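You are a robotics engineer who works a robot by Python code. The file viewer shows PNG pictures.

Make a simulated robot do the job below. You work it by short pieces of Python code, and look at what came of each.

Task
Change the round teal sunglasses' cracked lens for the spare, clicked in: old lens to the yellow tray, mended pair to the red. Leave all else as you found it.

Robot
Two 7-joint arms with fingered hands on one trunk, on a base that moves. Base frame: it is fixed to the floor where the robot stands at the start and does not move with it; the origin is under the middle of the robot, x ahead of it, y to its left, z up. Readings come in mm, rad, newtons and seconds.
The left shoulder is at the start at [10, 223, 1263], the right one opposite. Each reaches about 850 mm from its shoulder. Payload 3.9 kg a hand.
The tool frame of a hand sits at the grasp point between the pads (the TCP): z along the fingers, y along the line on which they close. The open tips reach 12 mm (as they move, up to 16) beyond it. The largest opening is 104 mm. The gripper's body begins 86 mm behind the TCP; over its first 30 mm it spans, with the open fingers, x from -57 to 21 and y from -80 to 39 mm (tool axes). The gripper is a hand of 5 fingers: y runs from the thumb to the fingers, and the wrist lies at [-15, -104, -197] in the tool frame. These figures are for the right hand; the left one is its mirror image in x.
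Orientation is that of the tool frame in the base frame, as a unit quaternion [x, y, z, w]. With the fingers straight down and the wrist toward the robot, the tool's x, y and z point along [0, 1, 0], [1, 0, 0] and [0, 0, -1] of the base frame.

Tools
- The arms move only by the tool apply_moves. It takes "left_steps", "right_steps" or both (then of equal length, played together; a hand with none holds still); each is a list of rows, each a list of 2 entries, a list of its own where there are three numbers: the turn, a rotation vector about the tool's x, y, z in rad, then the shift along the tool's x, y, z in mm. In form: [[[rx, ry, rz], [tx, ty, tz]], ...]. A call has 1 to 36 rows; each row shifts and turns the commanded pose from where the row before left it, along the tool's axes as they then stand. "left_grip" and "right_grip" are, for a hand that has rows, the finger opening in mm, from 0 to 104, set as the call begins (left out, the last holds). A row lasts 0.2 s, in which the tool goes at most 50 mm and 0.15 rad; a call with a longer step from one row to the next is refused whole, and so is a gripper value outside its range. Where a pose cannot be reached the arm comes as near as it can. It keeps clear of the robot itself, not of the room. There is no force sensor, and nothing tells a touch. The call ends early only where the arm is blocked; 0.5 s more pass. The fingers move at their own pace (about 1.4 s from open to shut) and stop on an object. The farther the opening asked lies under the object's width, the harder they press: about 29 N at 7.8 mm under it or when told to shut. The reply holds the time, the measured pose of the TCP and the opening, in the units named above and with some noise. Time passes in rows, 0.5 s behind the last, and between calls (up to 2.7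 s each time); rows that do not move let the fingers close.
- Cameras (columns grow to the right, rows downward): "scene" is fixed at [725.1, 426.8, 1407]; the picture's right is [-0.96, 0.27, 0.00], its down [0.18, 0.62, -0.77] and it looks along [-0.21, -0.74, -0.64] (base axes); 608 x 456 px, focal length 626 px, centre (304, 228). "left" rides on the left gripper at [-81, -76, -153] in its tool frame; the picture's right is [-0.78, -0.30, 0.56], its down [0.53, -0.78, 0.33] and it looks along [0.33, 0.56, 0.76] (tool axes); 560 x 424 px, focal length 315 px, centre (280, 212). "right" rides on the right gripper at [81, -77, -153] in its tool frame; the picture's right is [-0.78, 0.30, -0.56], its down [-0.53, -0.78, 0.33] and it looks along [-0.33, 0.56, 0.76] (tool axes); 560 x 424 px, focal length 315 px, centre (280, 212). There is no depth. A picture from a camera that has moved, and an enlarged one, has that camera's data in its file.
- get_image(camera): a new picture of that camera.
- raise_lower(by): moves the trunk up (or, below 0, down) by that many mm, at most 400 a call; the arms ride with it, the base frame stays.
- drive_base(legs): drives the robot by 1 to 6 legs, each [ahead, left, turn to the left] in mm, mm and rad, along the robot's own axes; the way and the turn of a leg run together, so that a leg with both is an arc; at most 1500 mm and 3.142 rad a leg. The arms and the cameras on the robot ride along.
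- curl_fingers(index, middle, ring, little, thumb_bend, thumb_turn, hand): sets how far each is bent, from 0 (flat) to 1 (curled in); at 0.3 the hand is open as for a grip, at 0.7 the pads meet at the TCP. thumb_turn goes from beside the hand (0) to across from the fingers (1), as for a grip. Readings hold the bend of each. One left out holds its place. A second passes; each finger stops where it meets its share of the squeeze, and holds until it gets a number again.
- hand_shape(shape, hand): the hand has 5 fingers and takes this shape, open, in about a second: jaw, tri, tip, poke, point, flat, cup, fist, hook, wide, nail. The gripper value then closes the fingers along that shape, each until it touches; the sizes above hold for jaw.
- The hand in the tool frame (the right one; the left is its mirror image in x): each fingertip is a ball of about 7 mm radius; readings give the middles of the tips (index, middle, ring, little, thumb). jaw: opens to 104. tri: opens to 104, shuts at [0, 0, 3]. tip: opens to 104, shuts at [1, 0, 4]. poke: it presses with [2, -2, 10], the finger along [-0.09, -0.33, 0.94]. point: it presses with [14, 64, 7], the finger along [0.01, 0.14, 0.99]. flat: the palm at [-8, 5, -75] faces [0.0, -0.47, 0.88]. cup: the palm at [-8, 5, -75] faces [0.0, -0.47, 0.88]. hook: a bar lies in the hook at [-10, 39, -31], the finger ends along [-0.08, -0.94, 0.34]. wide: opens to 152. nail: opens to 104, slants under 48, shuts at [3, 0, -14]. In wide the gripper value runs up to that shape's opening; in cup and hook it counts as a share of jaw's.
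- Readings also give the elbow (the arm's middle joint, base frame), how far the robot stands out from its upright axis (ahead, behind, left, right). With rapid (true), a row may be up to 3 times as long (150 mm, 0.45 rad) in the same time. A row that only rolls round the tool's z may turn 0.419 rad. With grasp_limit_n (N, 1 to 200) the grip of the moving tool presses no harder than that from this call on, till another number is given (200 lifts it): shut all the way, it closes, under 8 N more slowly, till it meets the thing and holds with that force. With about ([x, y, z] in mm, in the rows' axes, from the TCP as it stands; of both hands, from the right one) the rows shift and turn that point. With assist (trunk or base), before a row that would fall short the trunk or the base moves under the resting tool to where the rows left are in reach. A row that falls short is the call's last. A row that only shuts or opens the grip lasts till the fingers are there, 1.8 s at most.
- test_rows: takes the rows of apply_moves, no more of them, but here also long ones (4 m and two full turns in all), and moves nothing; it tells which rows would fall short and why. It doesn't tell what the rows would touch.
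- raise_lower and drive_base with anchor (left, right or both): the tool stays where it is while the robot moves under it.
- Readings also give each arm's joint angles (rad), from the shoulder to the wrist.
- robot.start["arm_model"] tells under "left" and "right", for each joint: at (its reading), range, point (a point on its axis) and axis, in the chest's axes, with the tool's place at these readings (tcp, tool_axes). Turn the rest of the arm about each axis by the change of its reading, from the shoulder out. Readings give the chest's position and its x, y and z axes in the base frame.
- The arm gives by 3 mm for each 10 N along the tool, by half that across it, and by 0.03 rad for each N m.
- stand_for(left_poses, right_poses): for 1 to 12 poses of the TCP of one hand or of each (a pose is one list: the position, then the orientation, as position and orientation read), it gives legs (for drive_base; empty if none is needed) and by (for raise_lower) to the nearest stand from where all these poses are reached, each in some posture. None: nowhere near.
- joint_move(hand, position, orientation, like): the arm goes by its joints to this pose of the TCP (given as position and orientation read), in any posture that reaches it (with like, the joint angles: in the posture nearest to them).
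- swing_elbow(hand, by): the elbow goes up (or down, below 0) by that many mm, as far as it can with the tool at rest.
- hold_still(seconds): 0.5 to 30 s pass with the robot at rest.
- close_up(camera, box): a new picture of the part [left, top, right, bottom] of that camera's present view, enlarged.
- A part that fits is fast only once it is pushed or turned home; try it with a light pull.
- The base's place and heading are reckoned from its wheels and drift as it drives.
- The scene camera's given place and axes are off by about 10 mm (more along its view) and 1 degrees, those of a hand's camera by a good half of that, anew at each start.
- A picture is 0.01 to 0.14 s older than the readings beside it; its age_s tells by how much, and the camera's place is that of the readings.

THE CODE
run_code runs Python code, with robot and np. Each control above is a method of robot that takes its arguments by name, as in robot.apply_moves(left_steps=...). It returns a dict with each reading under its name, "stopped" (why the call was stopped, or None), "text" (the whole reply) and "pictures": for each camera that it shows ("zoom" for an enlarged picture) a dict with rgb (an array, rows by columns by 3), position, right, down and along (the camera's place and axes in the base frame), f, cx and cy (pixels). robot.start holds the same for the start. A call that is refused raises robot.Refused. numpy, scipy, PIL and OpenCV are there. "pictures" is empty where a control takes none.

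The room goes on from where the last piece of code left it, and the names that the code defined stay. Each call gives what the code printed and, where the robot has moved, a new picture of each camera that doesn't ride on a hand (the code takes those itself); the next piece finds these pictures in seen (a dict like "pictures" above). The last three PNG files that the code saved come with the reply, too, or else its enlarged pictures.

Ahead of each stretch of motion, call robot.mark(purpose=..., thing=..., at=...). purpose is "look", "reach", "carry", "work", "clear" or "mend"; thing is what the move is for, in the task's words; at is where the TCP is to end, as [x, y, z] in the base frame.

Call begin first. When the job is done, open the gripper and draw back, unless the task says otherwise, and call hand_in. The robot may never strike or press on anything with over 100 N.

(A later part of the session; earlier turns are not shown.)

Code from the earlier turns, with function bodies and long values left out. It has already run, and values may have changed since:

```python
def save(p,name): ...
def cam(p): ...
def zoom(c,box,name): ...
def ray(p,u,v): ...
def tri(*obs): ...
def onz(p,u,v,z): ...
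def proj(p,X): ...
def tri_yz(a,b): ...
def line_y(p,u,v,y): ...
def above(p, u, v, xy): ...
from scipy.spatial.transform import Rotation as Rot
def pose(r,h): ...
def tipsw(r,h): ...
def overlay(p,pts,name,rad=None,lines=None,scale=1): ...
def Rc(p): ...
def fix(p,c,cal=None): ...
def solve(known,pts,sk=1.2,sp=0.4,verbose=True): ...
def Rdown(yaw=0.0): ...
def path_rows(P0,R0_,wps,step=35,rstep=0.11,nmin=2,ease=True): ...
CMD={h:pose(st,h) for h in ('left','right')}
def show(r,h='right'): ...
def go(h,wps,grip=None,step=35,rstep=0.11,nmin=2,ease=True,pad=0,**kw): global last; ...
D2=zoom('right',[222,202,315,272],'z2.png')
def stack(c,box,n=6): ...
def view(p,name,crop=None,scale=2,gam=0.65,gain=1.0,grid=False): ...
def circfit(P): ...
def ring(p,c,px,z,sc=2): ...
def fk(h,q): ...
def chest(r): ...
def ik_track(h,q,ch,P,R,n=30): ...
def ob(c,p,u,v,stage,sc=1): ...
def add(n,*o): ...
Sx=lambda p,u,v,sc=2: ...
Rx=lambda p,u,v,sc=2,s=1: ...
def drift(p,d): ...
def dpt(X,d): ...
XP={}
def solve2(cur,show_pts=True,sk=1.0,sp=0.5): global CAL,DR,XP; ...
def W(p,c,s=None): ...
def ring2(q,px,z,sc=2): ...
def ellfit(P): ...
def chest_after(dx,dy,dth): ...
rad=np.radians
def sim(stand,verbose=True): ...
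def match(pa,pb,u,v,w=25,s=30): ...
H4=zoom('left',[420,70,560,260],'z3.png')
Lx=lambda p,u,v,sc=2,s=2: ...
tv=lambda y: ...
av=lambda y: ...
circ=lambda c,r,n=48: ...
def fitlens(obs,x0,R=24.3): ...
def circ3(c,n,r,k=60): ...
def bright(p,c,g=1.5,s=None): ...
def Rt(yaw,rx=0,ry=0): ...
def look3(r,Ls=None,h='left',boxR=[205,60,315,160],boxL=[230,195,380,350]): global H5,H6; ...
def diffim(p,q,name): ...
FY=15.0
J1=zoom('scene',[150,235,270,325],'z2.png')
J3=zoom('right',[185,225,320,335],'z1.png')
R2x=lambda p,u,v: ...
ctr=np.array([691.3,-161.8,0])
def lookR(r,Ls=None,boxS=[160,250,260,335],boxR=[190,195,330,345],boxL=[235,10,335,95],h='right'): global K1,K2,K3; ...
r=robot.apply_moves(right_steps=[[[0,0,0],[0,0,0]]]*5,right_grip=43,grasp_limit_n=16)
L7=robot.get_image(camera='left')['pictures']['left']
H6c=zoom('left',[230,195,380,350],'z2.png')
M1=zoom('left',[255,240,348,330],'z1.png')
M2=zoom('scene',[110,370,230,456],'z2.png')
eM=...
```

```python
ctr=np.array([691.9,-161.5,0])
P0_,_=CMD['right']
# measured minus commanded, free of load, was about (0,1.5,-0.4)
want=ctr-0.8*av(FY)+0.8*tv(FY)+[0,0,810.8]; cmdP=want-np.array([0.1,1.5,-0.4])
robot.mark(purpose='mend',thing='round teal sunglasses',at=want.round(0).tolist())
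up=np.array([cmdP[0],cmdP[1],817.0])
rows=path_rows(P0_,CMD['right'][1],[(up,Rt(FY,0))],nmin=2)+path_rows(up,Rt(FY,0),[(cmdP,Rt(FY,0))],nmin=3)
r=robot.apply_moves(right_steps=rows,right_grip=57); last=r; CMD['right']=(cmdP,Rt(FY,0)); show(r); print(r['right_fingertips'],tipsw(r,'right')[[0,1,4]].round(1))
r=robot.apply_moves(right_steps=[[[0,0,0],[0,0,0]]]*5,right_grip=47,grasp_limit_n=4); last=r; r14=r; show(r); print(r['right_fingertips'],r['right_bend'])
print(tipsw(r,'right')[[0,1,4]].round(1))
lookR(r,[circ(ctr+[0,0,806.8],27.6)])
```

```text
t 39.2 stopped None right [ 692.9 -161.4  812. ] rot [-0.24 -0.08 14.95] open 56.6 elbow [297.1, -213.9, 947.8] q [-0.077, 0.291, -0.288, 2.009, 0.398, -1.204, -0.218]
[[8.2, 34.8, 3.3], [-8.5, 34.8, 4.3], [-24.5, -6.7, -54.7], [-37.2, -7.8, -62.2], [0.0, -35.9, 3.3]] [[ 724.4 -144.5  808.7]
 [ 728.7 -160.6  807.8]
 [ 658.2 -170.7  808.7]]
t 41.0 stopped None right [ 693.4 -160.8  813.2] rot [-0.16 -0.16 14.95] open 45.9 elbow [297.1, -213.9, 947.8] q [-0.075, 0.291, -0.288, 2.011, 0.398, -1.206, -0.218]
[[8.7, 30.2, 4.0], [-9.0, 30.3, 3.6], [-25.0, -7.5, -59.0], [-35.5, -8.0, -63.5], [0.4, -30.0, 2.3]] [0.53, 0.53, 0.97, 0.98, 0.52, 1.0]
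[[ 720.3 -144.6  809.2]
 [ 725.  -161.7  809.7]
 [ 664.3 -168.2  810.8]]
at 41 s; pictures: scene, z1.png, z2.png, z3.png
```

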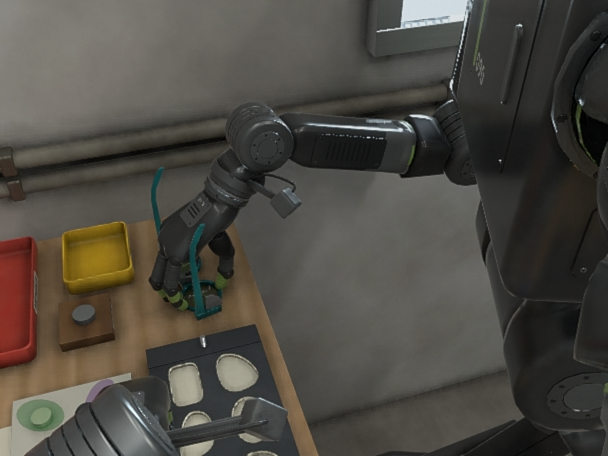

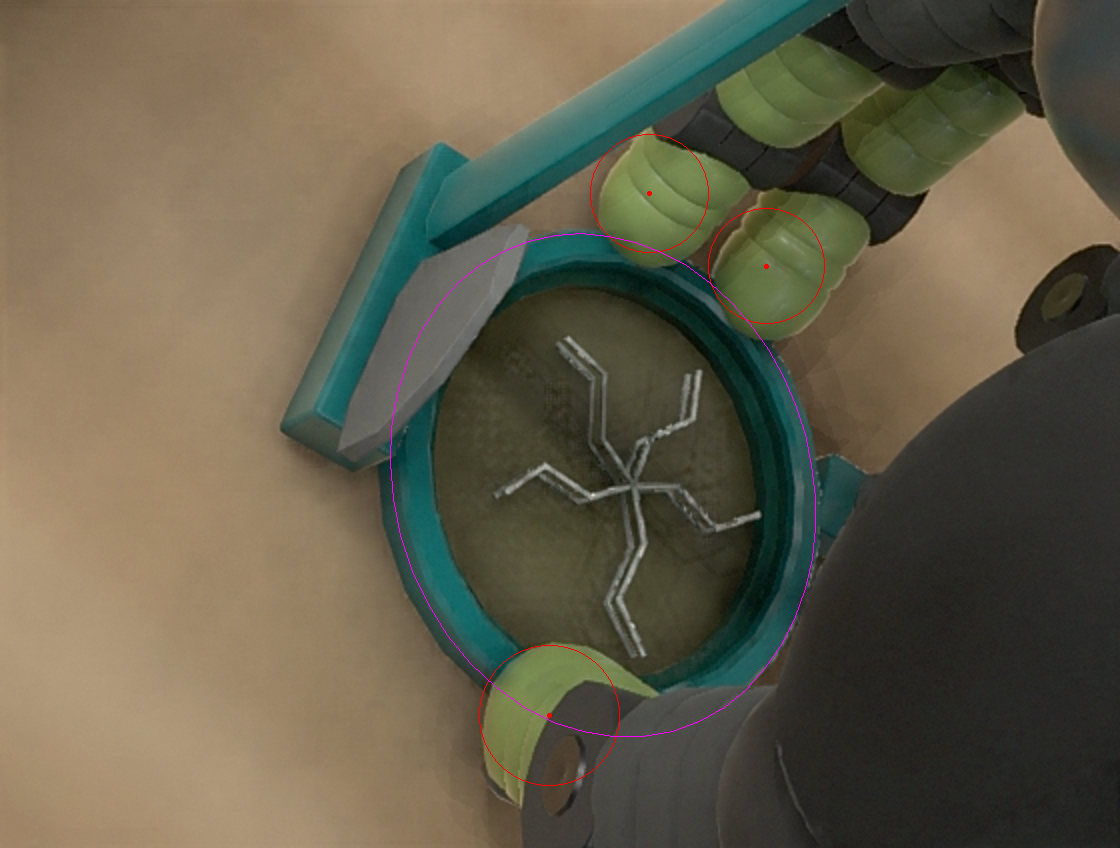

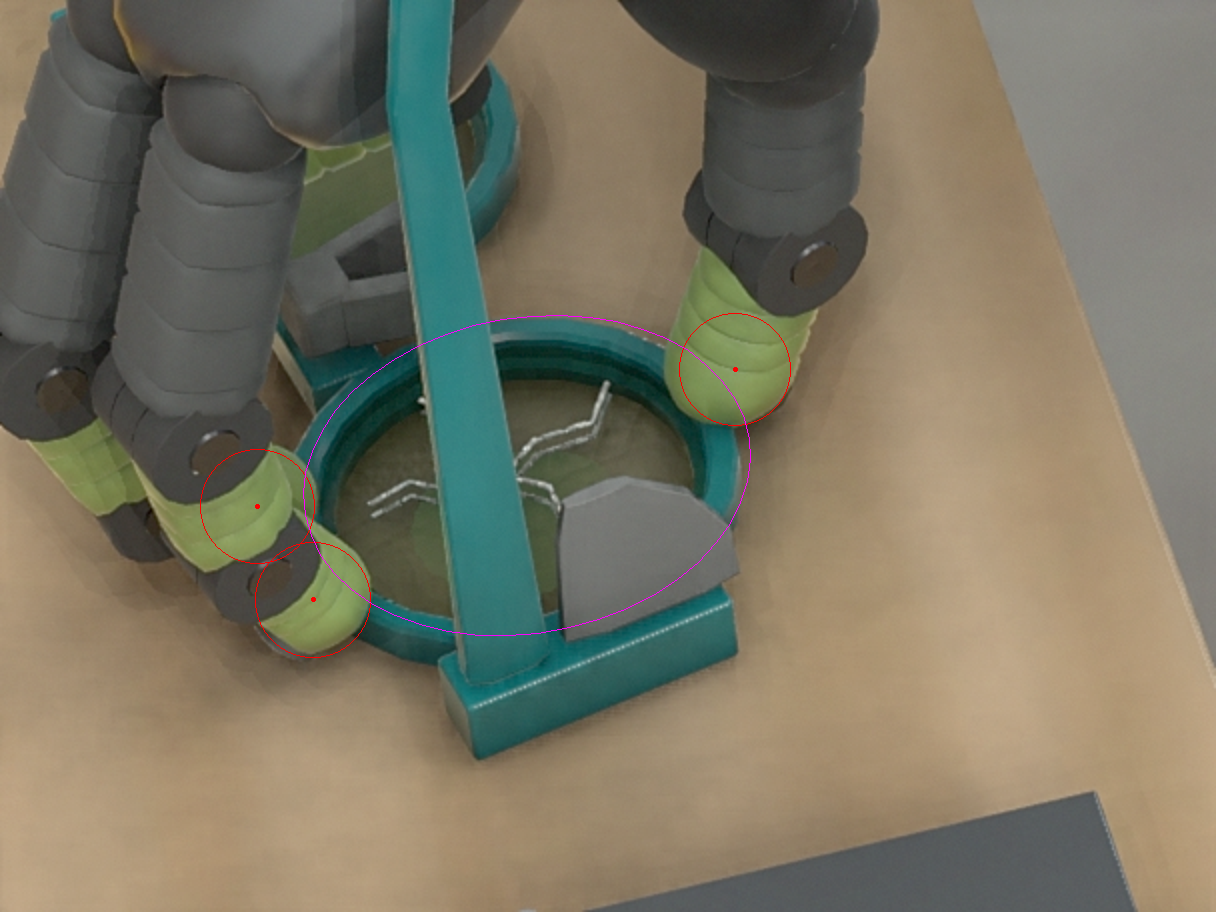

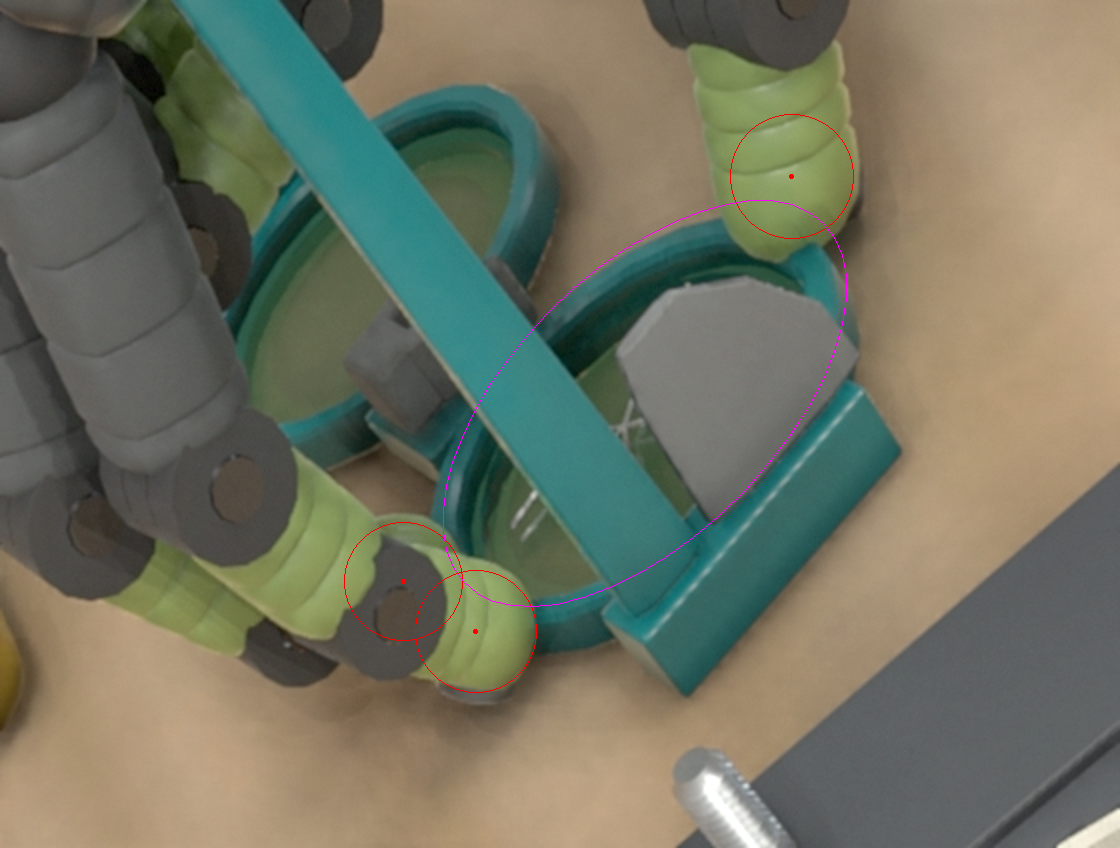

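```python
G0=np.array([691.3,-161.8,801.2])   # cracked rim centre on the bench before I nudged it
def toG(X,G=None,yaw=15.0):
    d=np.array(X)-(G0 if G is None else G); return np.array([d@av(yaw),d@tv(yaw),d[2]]).round(1)
a,b,c=W(J3,'right'),W(H4,'left'),W(J1,'scene'); d2=W(D2,'right',1)
def T(*o): 
    x,e=tri(*[(p,u/2,v/2) for p,u,v in o]); return toG(x),e
print('apex +a',T((a,908,458),(b,918,612),(d2,226,127),(c,333,437)))
print('apex -a',T((a,977,497),(b,884,560),(d2,312,160),(c,314,400)))
print('leg +a top end',T((a,828,640),(b,1113,566),(d2,155,322)))
print('leg -a top end',T((b,1040,468),(d2,312,378)))
print('crotch',T((a,908,535),(b,968,560),(d2,245,212),(c,378,398)))
print('bridge +a +t top',T((a,824,446),(b,928,668),(d2,134,136),(c,349,514)))
print('bridge -a +t top',T((b,858,556),(c,301,432)))
for n in ('eL_top','eL_topt','eR_top','eR_topt','tipL'): print(n,toG(XP[n]))
for z in (806.8,808,809,810): print(z,'leg low end',toG(onz(a,783/2,657/2,z)),toG(onz(d2,120/2,358/2,z)),toG(onz(d2,255/2,402/2,z)))
print('shield top',T((a,395,168),(c,585,620)),T((a,185,440),(c,751,682)))
```

```text
apex +a (array([-30.8,  14.2,  15. ]), [0.5, 0.3, 0.2, 0.8])
apex -a (array([-38.9,  13.9,  15.2]), [0.2, 0.5, 0.4, 0.4])
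leg +a top end (array([-27.3,  -5.5,  14.5]), [0.1, 0.2, 0.2])
leg -a top end (array([-42.4,  -5.8,  14.3]), [0.1, 0.1])
crotch (array([-33.5,   6.7,  15.9]), [1.4, 0.5, 0.4, 0.9])
bridge +a +t top (array([-26.4,  15.3,   5.7]), [0.2, 0.4, 0.1, 0.3])
bridge -a +t top (array([-43.7,  15.1,   6.4]), [0.3, 0.3])
eL_top [ 36.2 -13.6   9.3]
eL_topt [36.2 20.3  9.2]
eR_top [-97.1 -14.6   8.5]
eR_topt [-97.1  19.5   9.4]
tipL [ 30.4  -4.2 146. ]
806.8 leg low end [-28.6  -5.2   5.6] [-28.6  -5.4   5.6] [-41.6  -5.5   5.6]
808 leg low end [-28.   -5.7   6.8] [-28.1  -6.    6.8] [-41.1  -5.9   6.8]
809 leg low end [-27.4  -6.1   7.8] [-27.7  -6.4   7.8] [-40.6  -6.4   7.8]
810 leg low end [-26.8  -6.5   8.8] [-27.3  -6.9   8.8] [-40.2  -6.9   8.8]
shield top (array([31.8,  4.4, 31.5]), [0.0, 0.0]) (array([ 33. , -15.6,  11. ]), [0.6, 0.6])
at 41 s; pictures: none, as the robot has not moved
```

```python
ctr=np.array([693.9,-160.8,0])
nose=ctr-34.7*av(FY)+1.5*tv(FY)
robot.mark(purpose='mend',thing='round teal sunglasses',at=(nose+[0,0,816]).round(0).tolist())
P=CMD['right'][0]
r=go('right',[(P+[0,0,14],Rt(FY)),(P-12*av(FY)+[0,0,27],Rt(FY)),(nose+1.5*av(FY)+[0,-1.5,845],Rt(FY))],grip=58,step=12,grasp_limit_n=12)
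r=robot.hand_shape(shape='tip',hand='right'); last=r; r15=r; show(r); print(r['right_fingertips'],r['right_bend'])
R4=robot.get_image(camera='right')['pictures']['right']; view(R4,'z1.png',gam=0.8)
N1=zoom('scene',[135,215,275,325],'z2.png'); view(N1,'z2.png',gain=1.5)
N2=zoom('right',[150,215,320,345],'z3.png'); view(N2,'z3.png')
```

```text
t 42.6 stopped None right [ 706.  -192.4  845.4] rot [-0.16  0.   14.95] open 55.9 elbow [318.7, -233.2, 949.7] q [0.005, 0.328, -0.225, 2.032, 0.49, -1.309, -0.23]
 err [2.1 1.6 0.4] 6 rows
t 43.5 stopped None right [ 705.8 -192.   845.2] rot [-0.24  0.08 14.95] open 104.2 elbow [318.7, -233.2, 949.7] q [0.005, 0.328, -0.227, 2.033, 0.489, -1.309, -0.229]
[[2.4, 58.2, 3.1], [-9.8, -3.1, -42.9], [-24.4, -6.4, -55.3], [-36.3, -9.3, -61.7], [0.2, -60.0, 2.4]] [0.3, 0.9, 0.95, 0.96, 0.33, 0.97]
at 44 s; pictures: scene, z1.png, z2.png, z3.png
```

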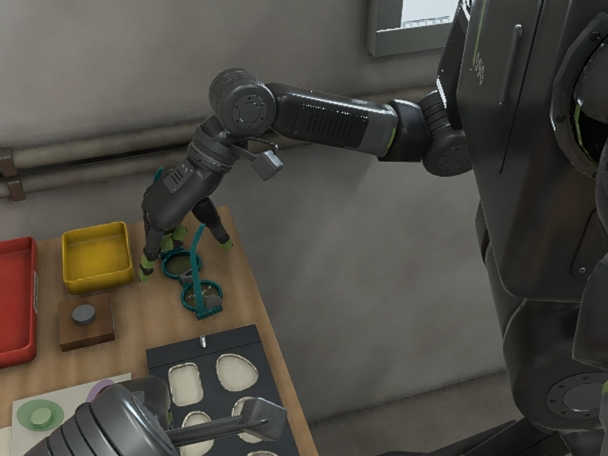

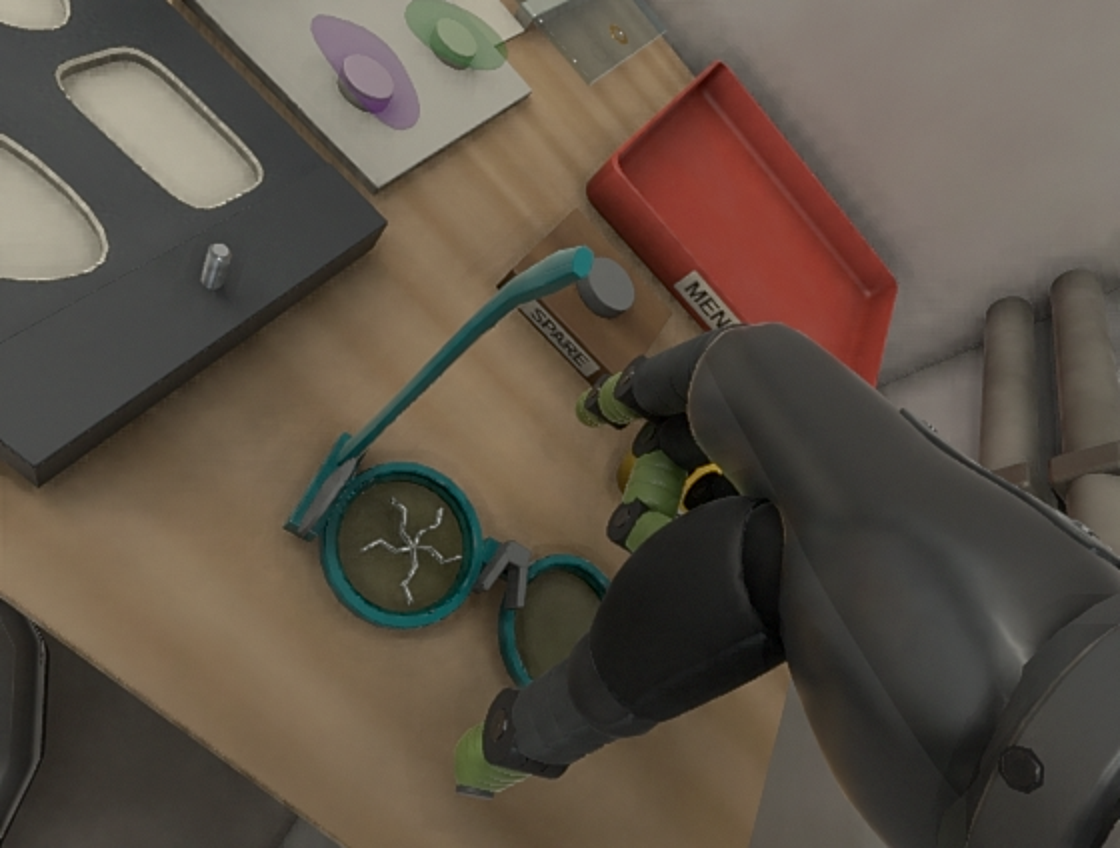

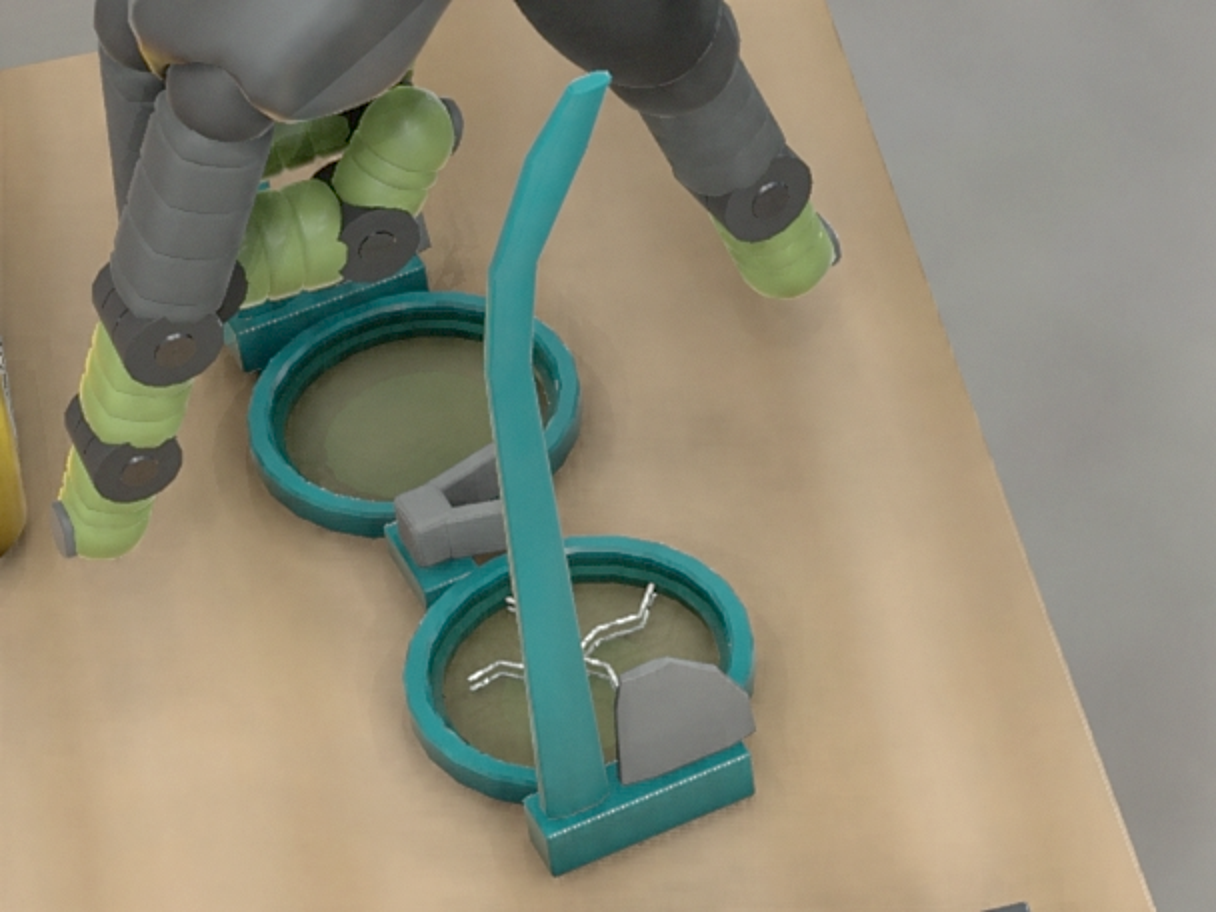

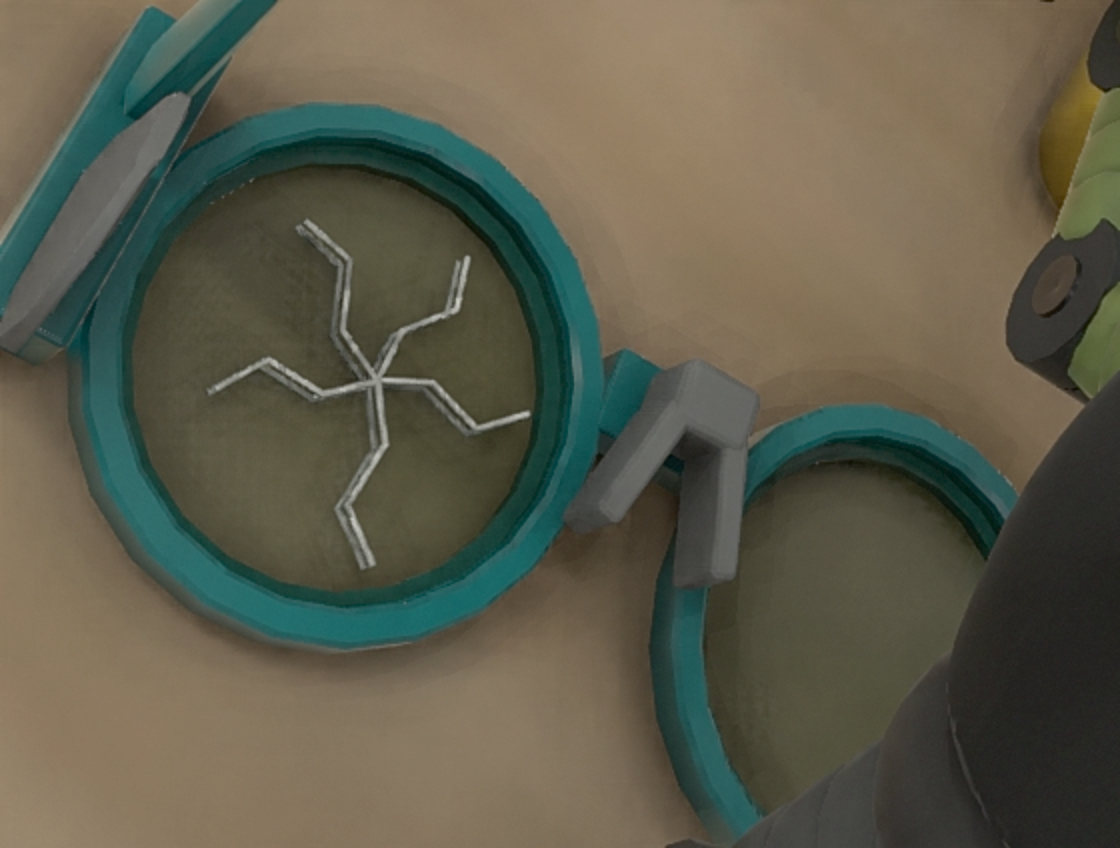

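```python
a,b=W(N2,'right'),W(N1,'scene')
A1=onz(a,694/2,361/2,816.2);A2=onz(a,757/2,395/2,816.2);print(A1,A2,onz(b,411/2,530/2,816.2),onz(b,394/2,497/2,816.2))
print('legs',onz(a,608/2,514/2,815.7),onz(a,725/2,575/2,815.7))
print('crack',onz(a,377/2,380/2,804.0),XP['crack'].round(1))
print('rim',circfit(ring2(a,[(250,118),(320,103),(390,106),(460,135),(520,183),(565,245),(593,320),(601,390)],806.8))[:2],circfit(ring2(b,[(406,670),(420,625),(570,537),(625,537),(680,552),(720,580),(745,620),(752,660)],806.8))[:2])
print('rim2',circfit(ring2(b,[(249,420),(260,380),(300,338),(350,308),(410,293),(470,293),(545,325),(572,360),(580,395)],806.8))[:2])
```

```text
[ 714.3 -187.9  816.2] [ 716.7 -195.9  816.2] [ 715.8 -187.9  816.2] [ 717.5 -196.4  816.2]
legs [ 695.1 -190.1  815.7] [ 699.1 -204.3  815.7]
crack [ 693.8 -164.8  804. ] [ 690.6 -163.7  806.7]
rim (array([ 693.27, -161.56]), np.float64(27.23)) (array([ 693.37, -161.39]), np.float64(27.57))
rim2 (array([ 711.2 , -228.97]), np.float64(27.66))
at 44 s; pictures: none, as the robot has not moved
```

```python
want=np.array([707.8,-195.3,816.0]); OFFR=np.array([1.5,1.5,-0.1])
robot.mark(purpose='reach',thing='round teal sunglasses',at=want.round(0).tolist())
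r=go('right',[(want-OFFR+[0,0,14],Rt(FY)),(want-OFFR,Rt(FY))],grip=30,step=6)
print(r['right_fingertips'],tipsw(r,'right')[[0,4]].round(1))
r=robot.apply_moves(right_steps=[[[0,0,0],[0,0,0]]]*4,right_grip=10,grasp_limit_n=10); last=r; r16=r; show(r); print(r['right_fingertips'],r['right_bend'],tipsw(r,'right')[[0,4]].round(1))
def lookR(r,Ls=None,boxS=[150,235,250,320],boxR=[150,195,330,345],boxL=[225,0,335,90],h='right',idx=[0,4]):
    global K1,K2,K3
    K1=zoom('right',boxR,'z1.png'); K2=zoom('scene',boxS,'z2.png'); K3=zoom('left',boxL,'z3.png')
    T=tipsw(r,h)[idx] if idx else []
    overlay(bright(K1,'right',1.3),T,'z1.png',7,lines=Ls,scale=2); overlay(bright(K2,'scene',1.4),T,'z2.png',7,lines=Ls,scale=2); overlay(bright(K3,'left',1.2),T,'z3.png',7,lines=Ls,scale=2)
lookR(r)
```

```text
t 46.0 stopped None right [ 706.7 -196.   815.5] rot [-0.24  0.08 14.95] open 29.7 elbow [313.7, -229.2, 948.7] q [-0.019, 0.326, -0.234, 1.953, 0.489, -1.213, -0.269]
 err [ 0.4  0.8 -0.6] 7 rows
[[0.4, 20.3, 3.8], [-8.2, -3.9, -47.1], [-24.9, -6.8, -54.9], [-35.7, -7.9, -62.5], [0.1, -22.0, 2.9]] [[ 726.2 -190.4  811.7]
 [ 685.4 -201.6  812.6]]
t 48.0 stopped None right [ 706.7 -196.1  815.7] rot [-0.24  0.08 14.95] open 13.2 elbow [313.7, -229.2, 948.7] q [-0.019, 0.326, -0.234, 1.953, 0.489, -1.213, -0.269]
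[[1.1, 10.8, 3.3], [-8.4, -3.4, -58.7], [-24.8, -6.6, -63.1], [-36.8, -6.0, -69.9], [0.3, -15.3, 3.0]] [0.66, 1.0, 1.0, 1.0, 0.63, 1.0] [[ 716.8 -192.3  812.4]
 [ 691.8 -199.8  812.7]]
at 48 s; pictures: scene, z1.png, z2.png, z3.png
```

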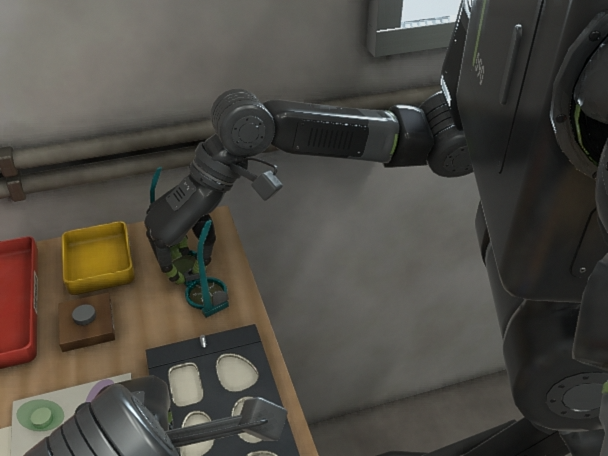

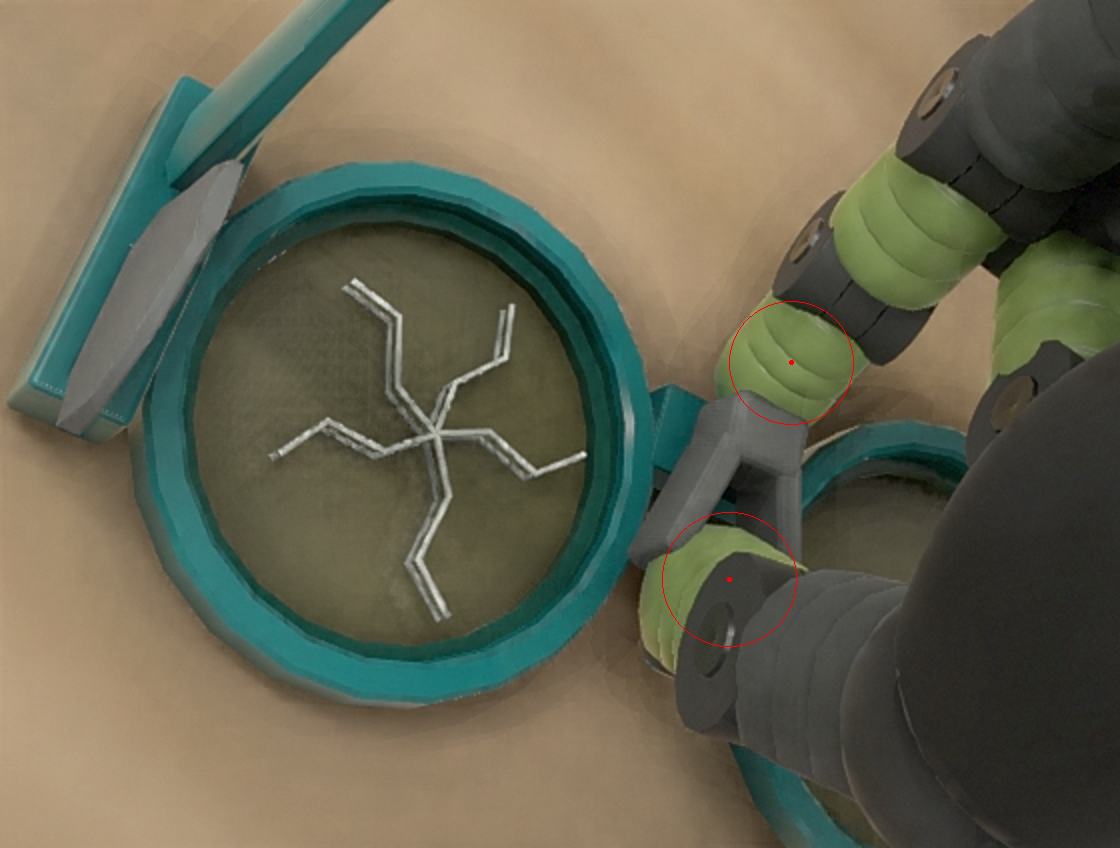

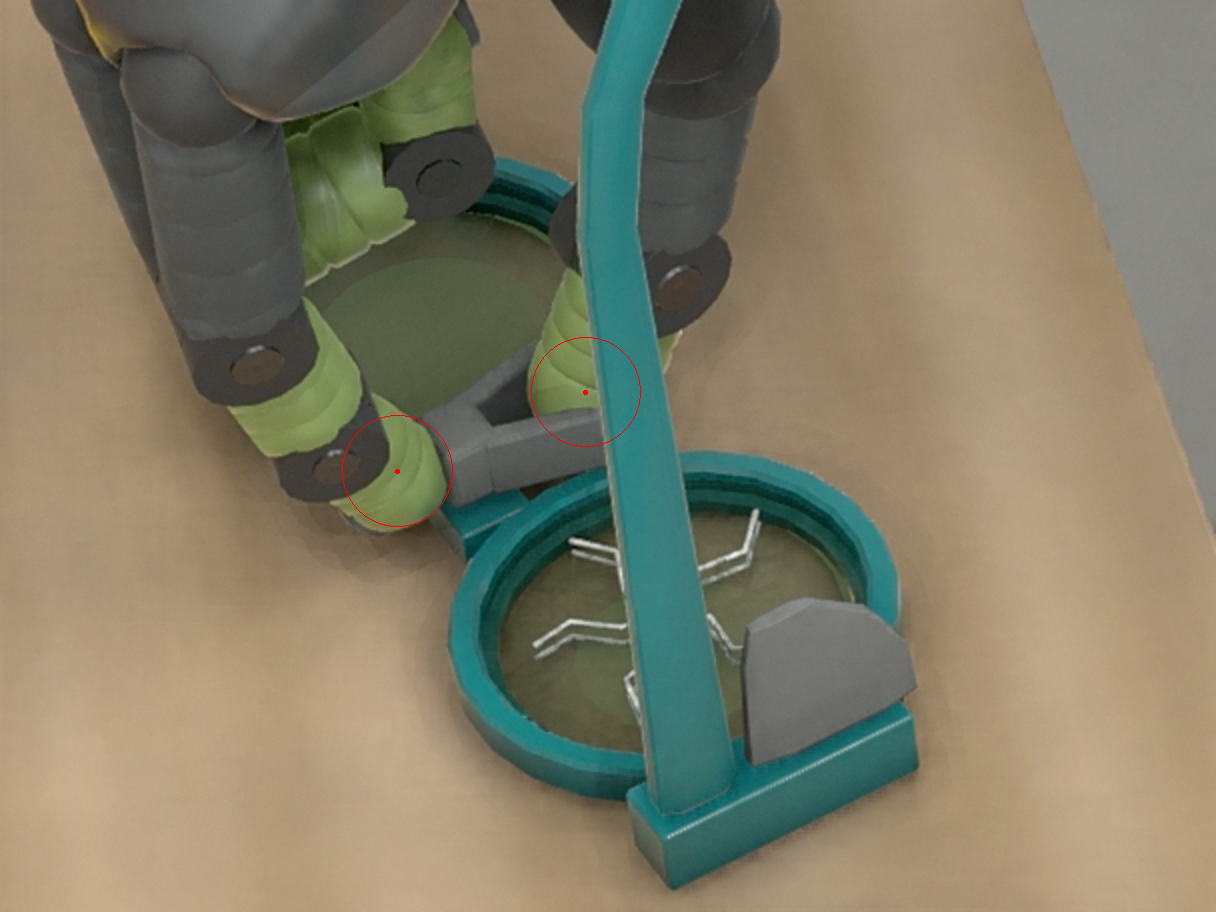

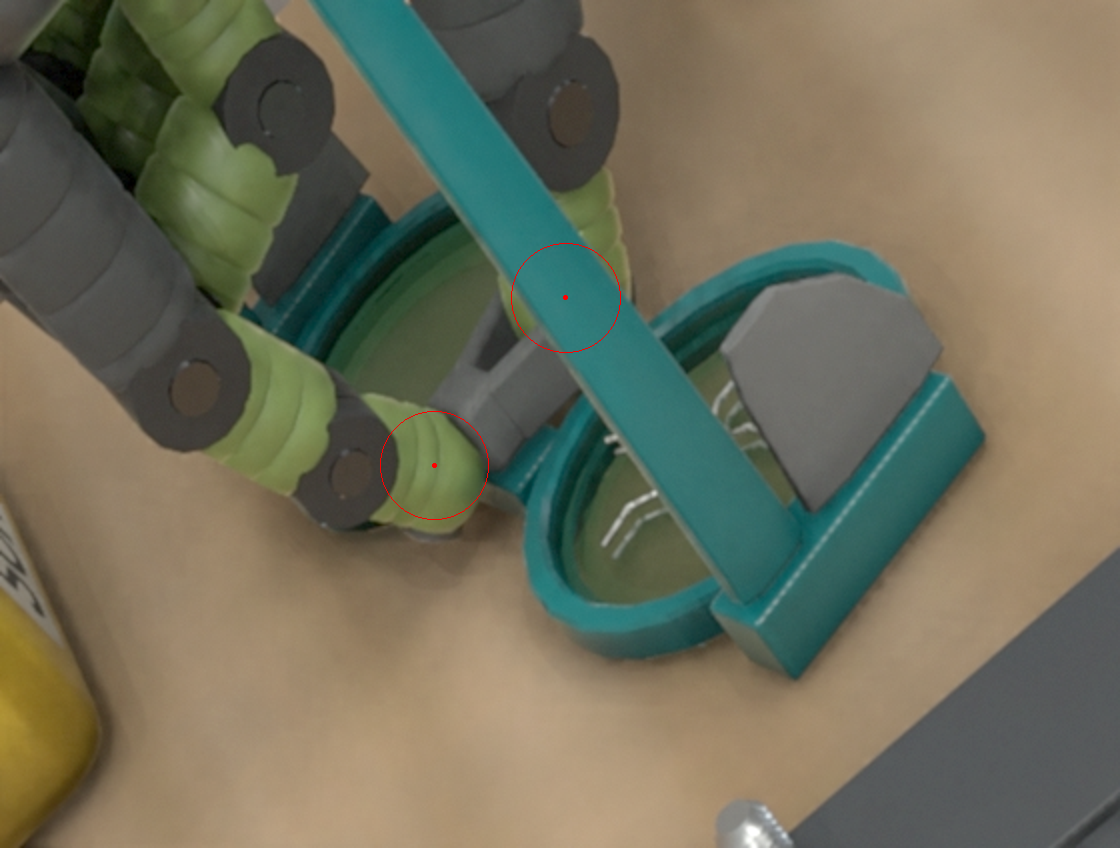

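```python
K1a=K1
cR=circfit(ring2(W(K1,'right'),[(280,180),(345,162),(420,163),(490,184),(555,228),(605,288),(638,355),(652,425)],806.8)); cS=circfit(ring2(W(K2,'scene'),[(448,645),(455,590),(490,540),(690,452),(760,455),(820,475),(870,515),(895,565)],806.8)); print(cR[:2],cS[:2])
robot.mark(purpose='carry',thing='round teal sunglasses',at=[815,-163,830])
r=go('right',[(CMD['right'][0]+[0,0,10],Rt(FY))],step=5,nmin=3); r17=r; print(r['right_fingertips'])
lookR(r); diffim(K1a,K1,'z3.png')
```

```text
(array([ 683.36, -164.14]), np.float64(27.75)) (array([ 686.4 , -164.34]), np.float64(28.02))
t 49.1 stopped None right [ 707.1 -194.9  826.4] rot [-0.24  0.08 14.95] open 13.0 elbow [313.7, -233.6, 949.6] q [-0.007, 0.33, -0.234, 1.979, 0.49, -1.246, -0.253]
 err [0.8 1.9 0.3] 3 rows
[[1.1, 10.8, 3.3], [-8.0, -2.2, -59.3], [-25.4, -4.8, -66.0], [-37.1, -4.2, -69.8], [0.6, -15.3, 1.7]]
at 50 s; pictures: scene, z1.png, z2.png, z3.png
```

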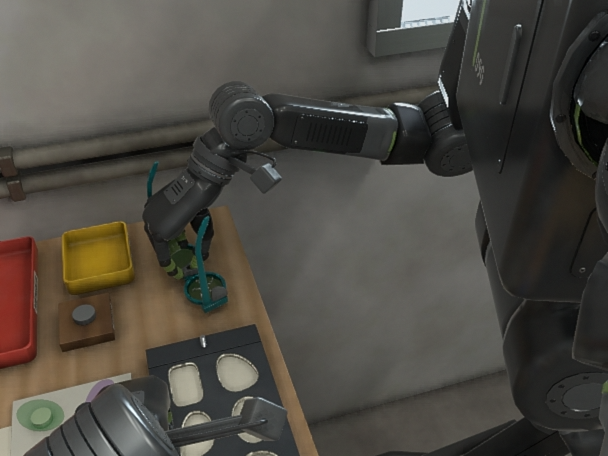

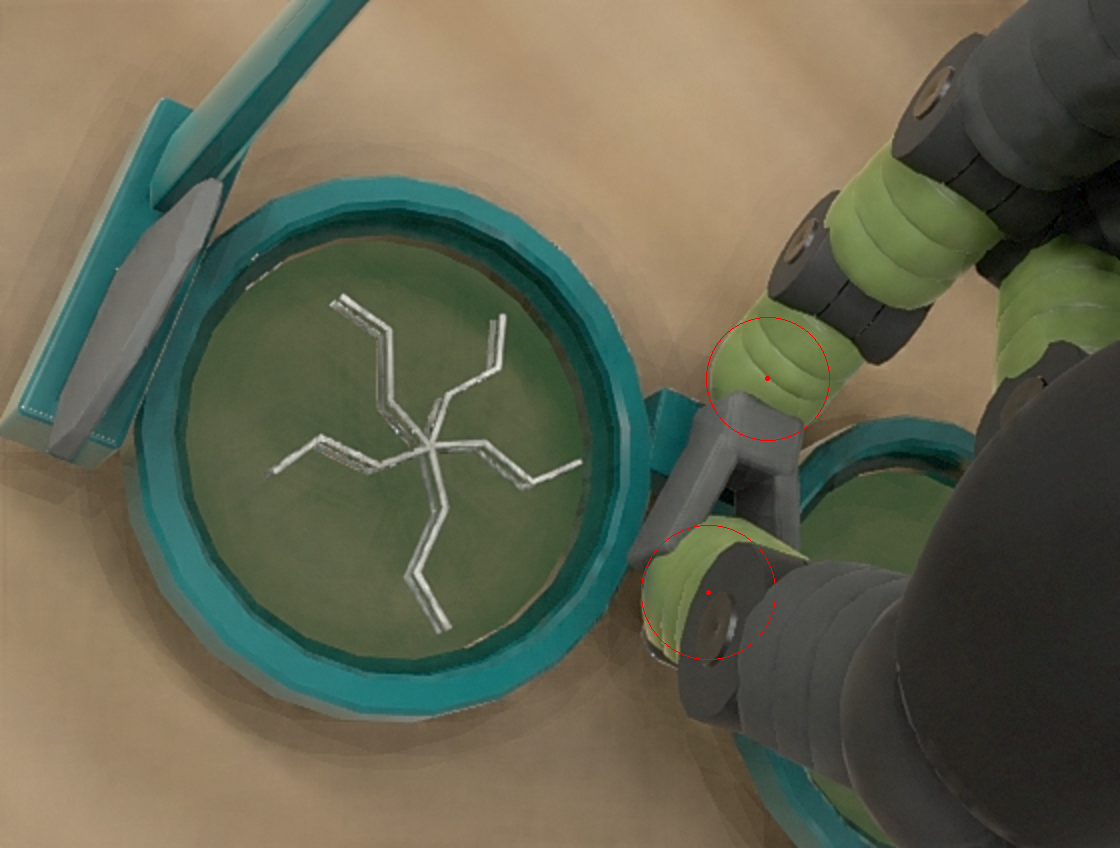

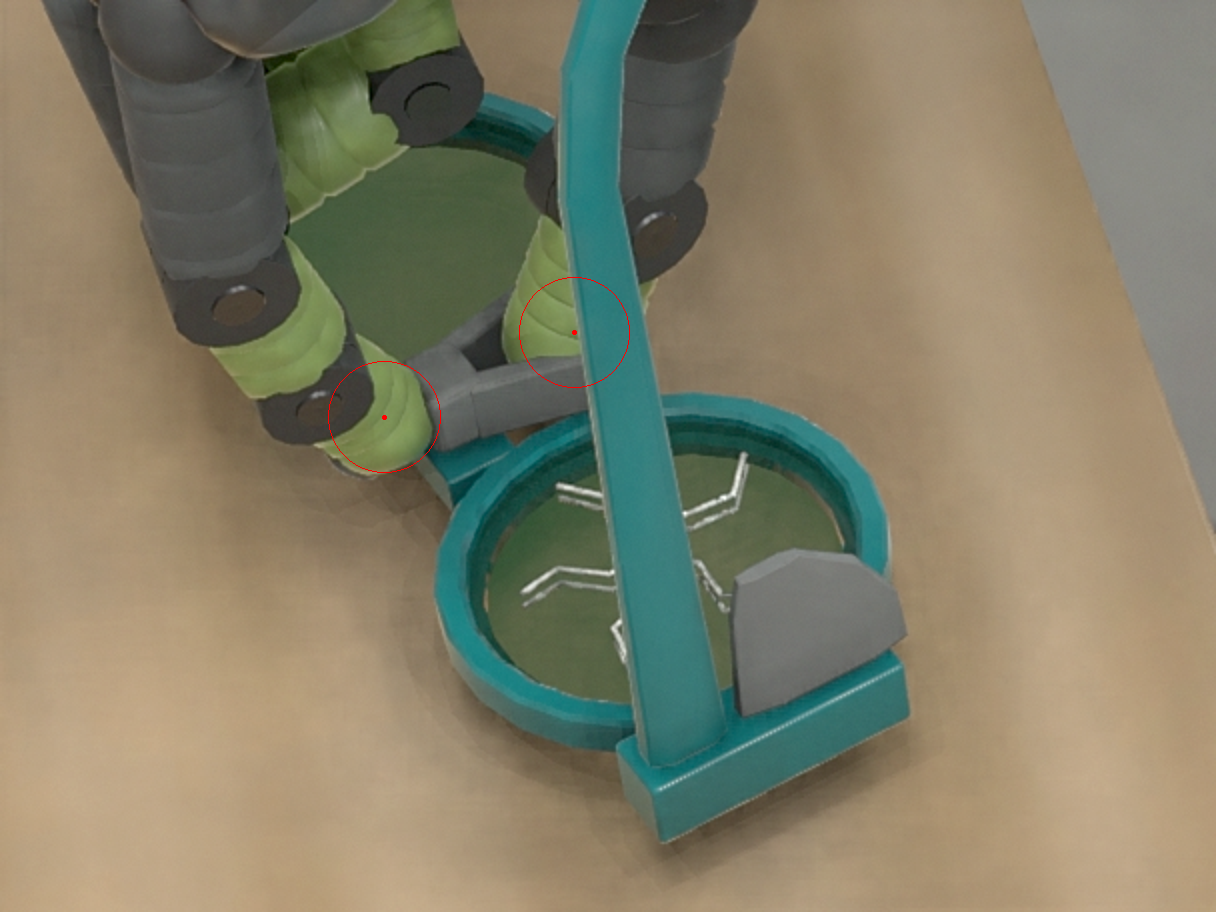

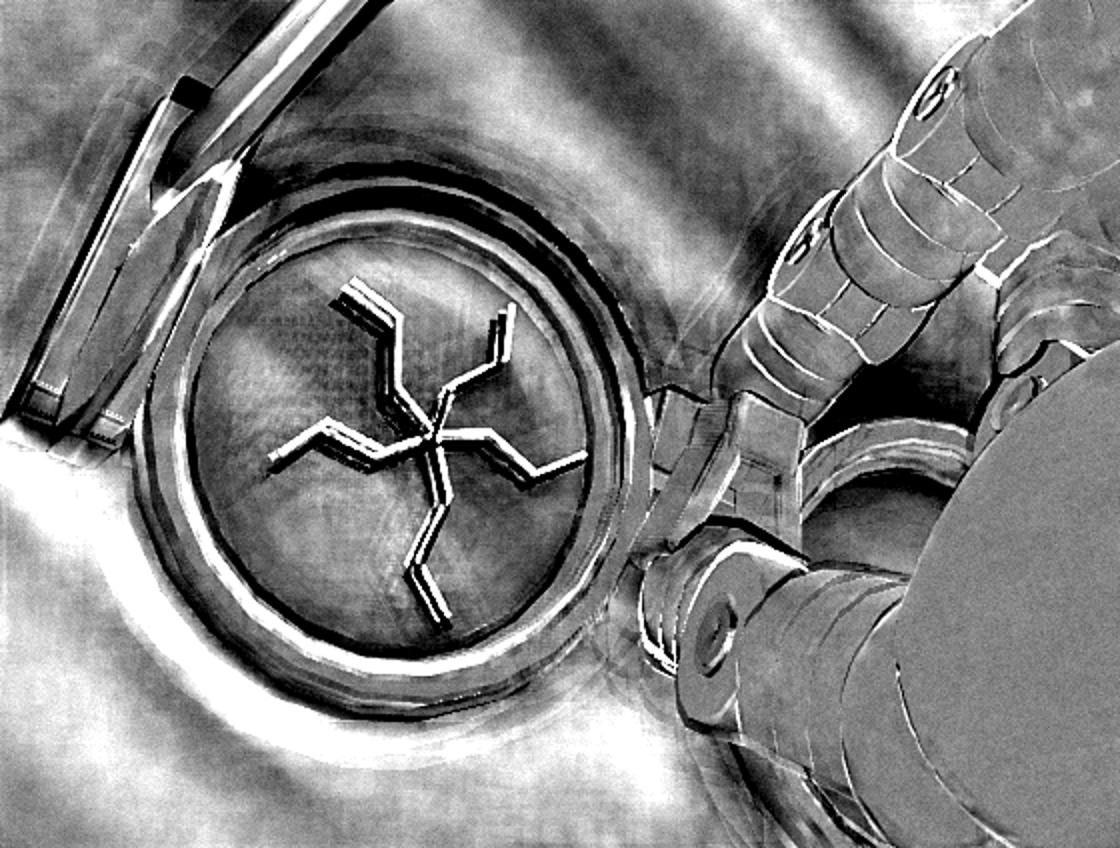

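```python
PAD=np.array([841.5,-151.3,825.1]); ZT=801.2
GY=-65.0; TILT=14.5
# tool attitude: yaw, and tilt about the closing line so that the +x (cracked) side rises
def Rty(yaw,tilt): return Rt(yaw,0,tilt)
print((Rty(GY,TILT)@np.array([30,0,0])).round(1))
inh=np.array([35.7,-12.4,14.5])   # cracked rim centre (underside) in the tool frame
Gc=PAD+4*av(GY)+[0,1,0]; Gc[2]=827.6
Rg=Rty(GY,TILT); Rh=Rg@Rot.from_euler('z',rad(2)).as_matrix()
print('yaw of hand',np.degrees(np.arctan2(Rh[1,1],Rh[0,1])))
Pt=Gc-Rh@inh; print(Pt)
wps=[(CMD['right'][0]+[4,2,16],Rt(12)),([755,-175,866],Rty(-27,7)),(Pt-OFFR+[0,0,10],Rh)]
rows=path_rows(*CMD['right'],wps,step=20,rstep=0.085)
print(len(rows),robot.test_rows(right_steps=rows)['text'])
q=last['right_joint angles']
for P_,R_ in wps:
    q,e,el,wr=ik_track('right',q,chest(last),P_,R_); print(e,el.round(0),wr.round(0),q.round(2))
```

```text
[26.3 12.3  7.5]
yaw of hand -66.93634457297937
[ 814.86036837 -175.02110398  832.59666689]
22 every row is in reach
right fingertips at the last pose, as now bent (base frame): [[820.0, -185.0, 839.0], [792.0, -183.0, 898.0], [774.0, -187.0, 901.0], [763.0, -192.0, 902.0], [808.0, -161.0, 840.0]]
8.526512829121202e-14 [ 322. -228.  950.] [ 611. -231. 1039.] [ 0.01  0.31 -0.22  2.02  0.45 -1.3  -0.19]
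1.3406493525361332e-13 [ 370. -123.  937.] [ 644. -162. 1060.] [ 0.04 -0.05 -0.21  2.01 -0.14 -1.41  0.35]
1.3406493525361332e-13 [427. -43. 960.] [ 714. -107. 1031.] [ 0.13 -0.35 -0.15  1.7  -0.71 -1.3   1.01]
at 50 s; pictures: scene
```

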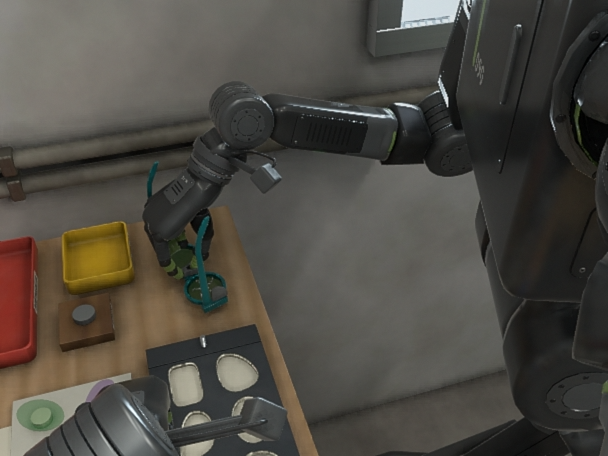

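```python
robot.mark(purpose='carry',thing='round teal sunglasses',at=Pt.round(0).tolist())
r=go('right',wps,step=20,rstep=0.085); r18=r; print(r['right_fingertips'])
Ls=[circ(PAD,14.1)]
lookR(r,Ls,boxS=[40,270,170,367],boxR=[130,195,330,345],boxL=[150,60,300,175])
```

```text
t 54.4 stopped None right [ 813.4 -174.5  847.5] rot [ 12.47  -8.   -66.65] open 13.0 elbow [443.2, -211.3, 962.7] q [0.354, 0.154, -0.679, 1.703, -0.286, -1.611, 1.525]
 err [0.  2.  4.8] 22 rows
[[0.7, 9.8, 3.3], [-8.0, -2.2, -59.3], [-25.4, -4.8, -66.0], [-37.1, -4.2, -69.8], [-2.6, -13.7, 2.2]]
at 55 s; pictures: scene, z1.png, z2.png, z3.png
```

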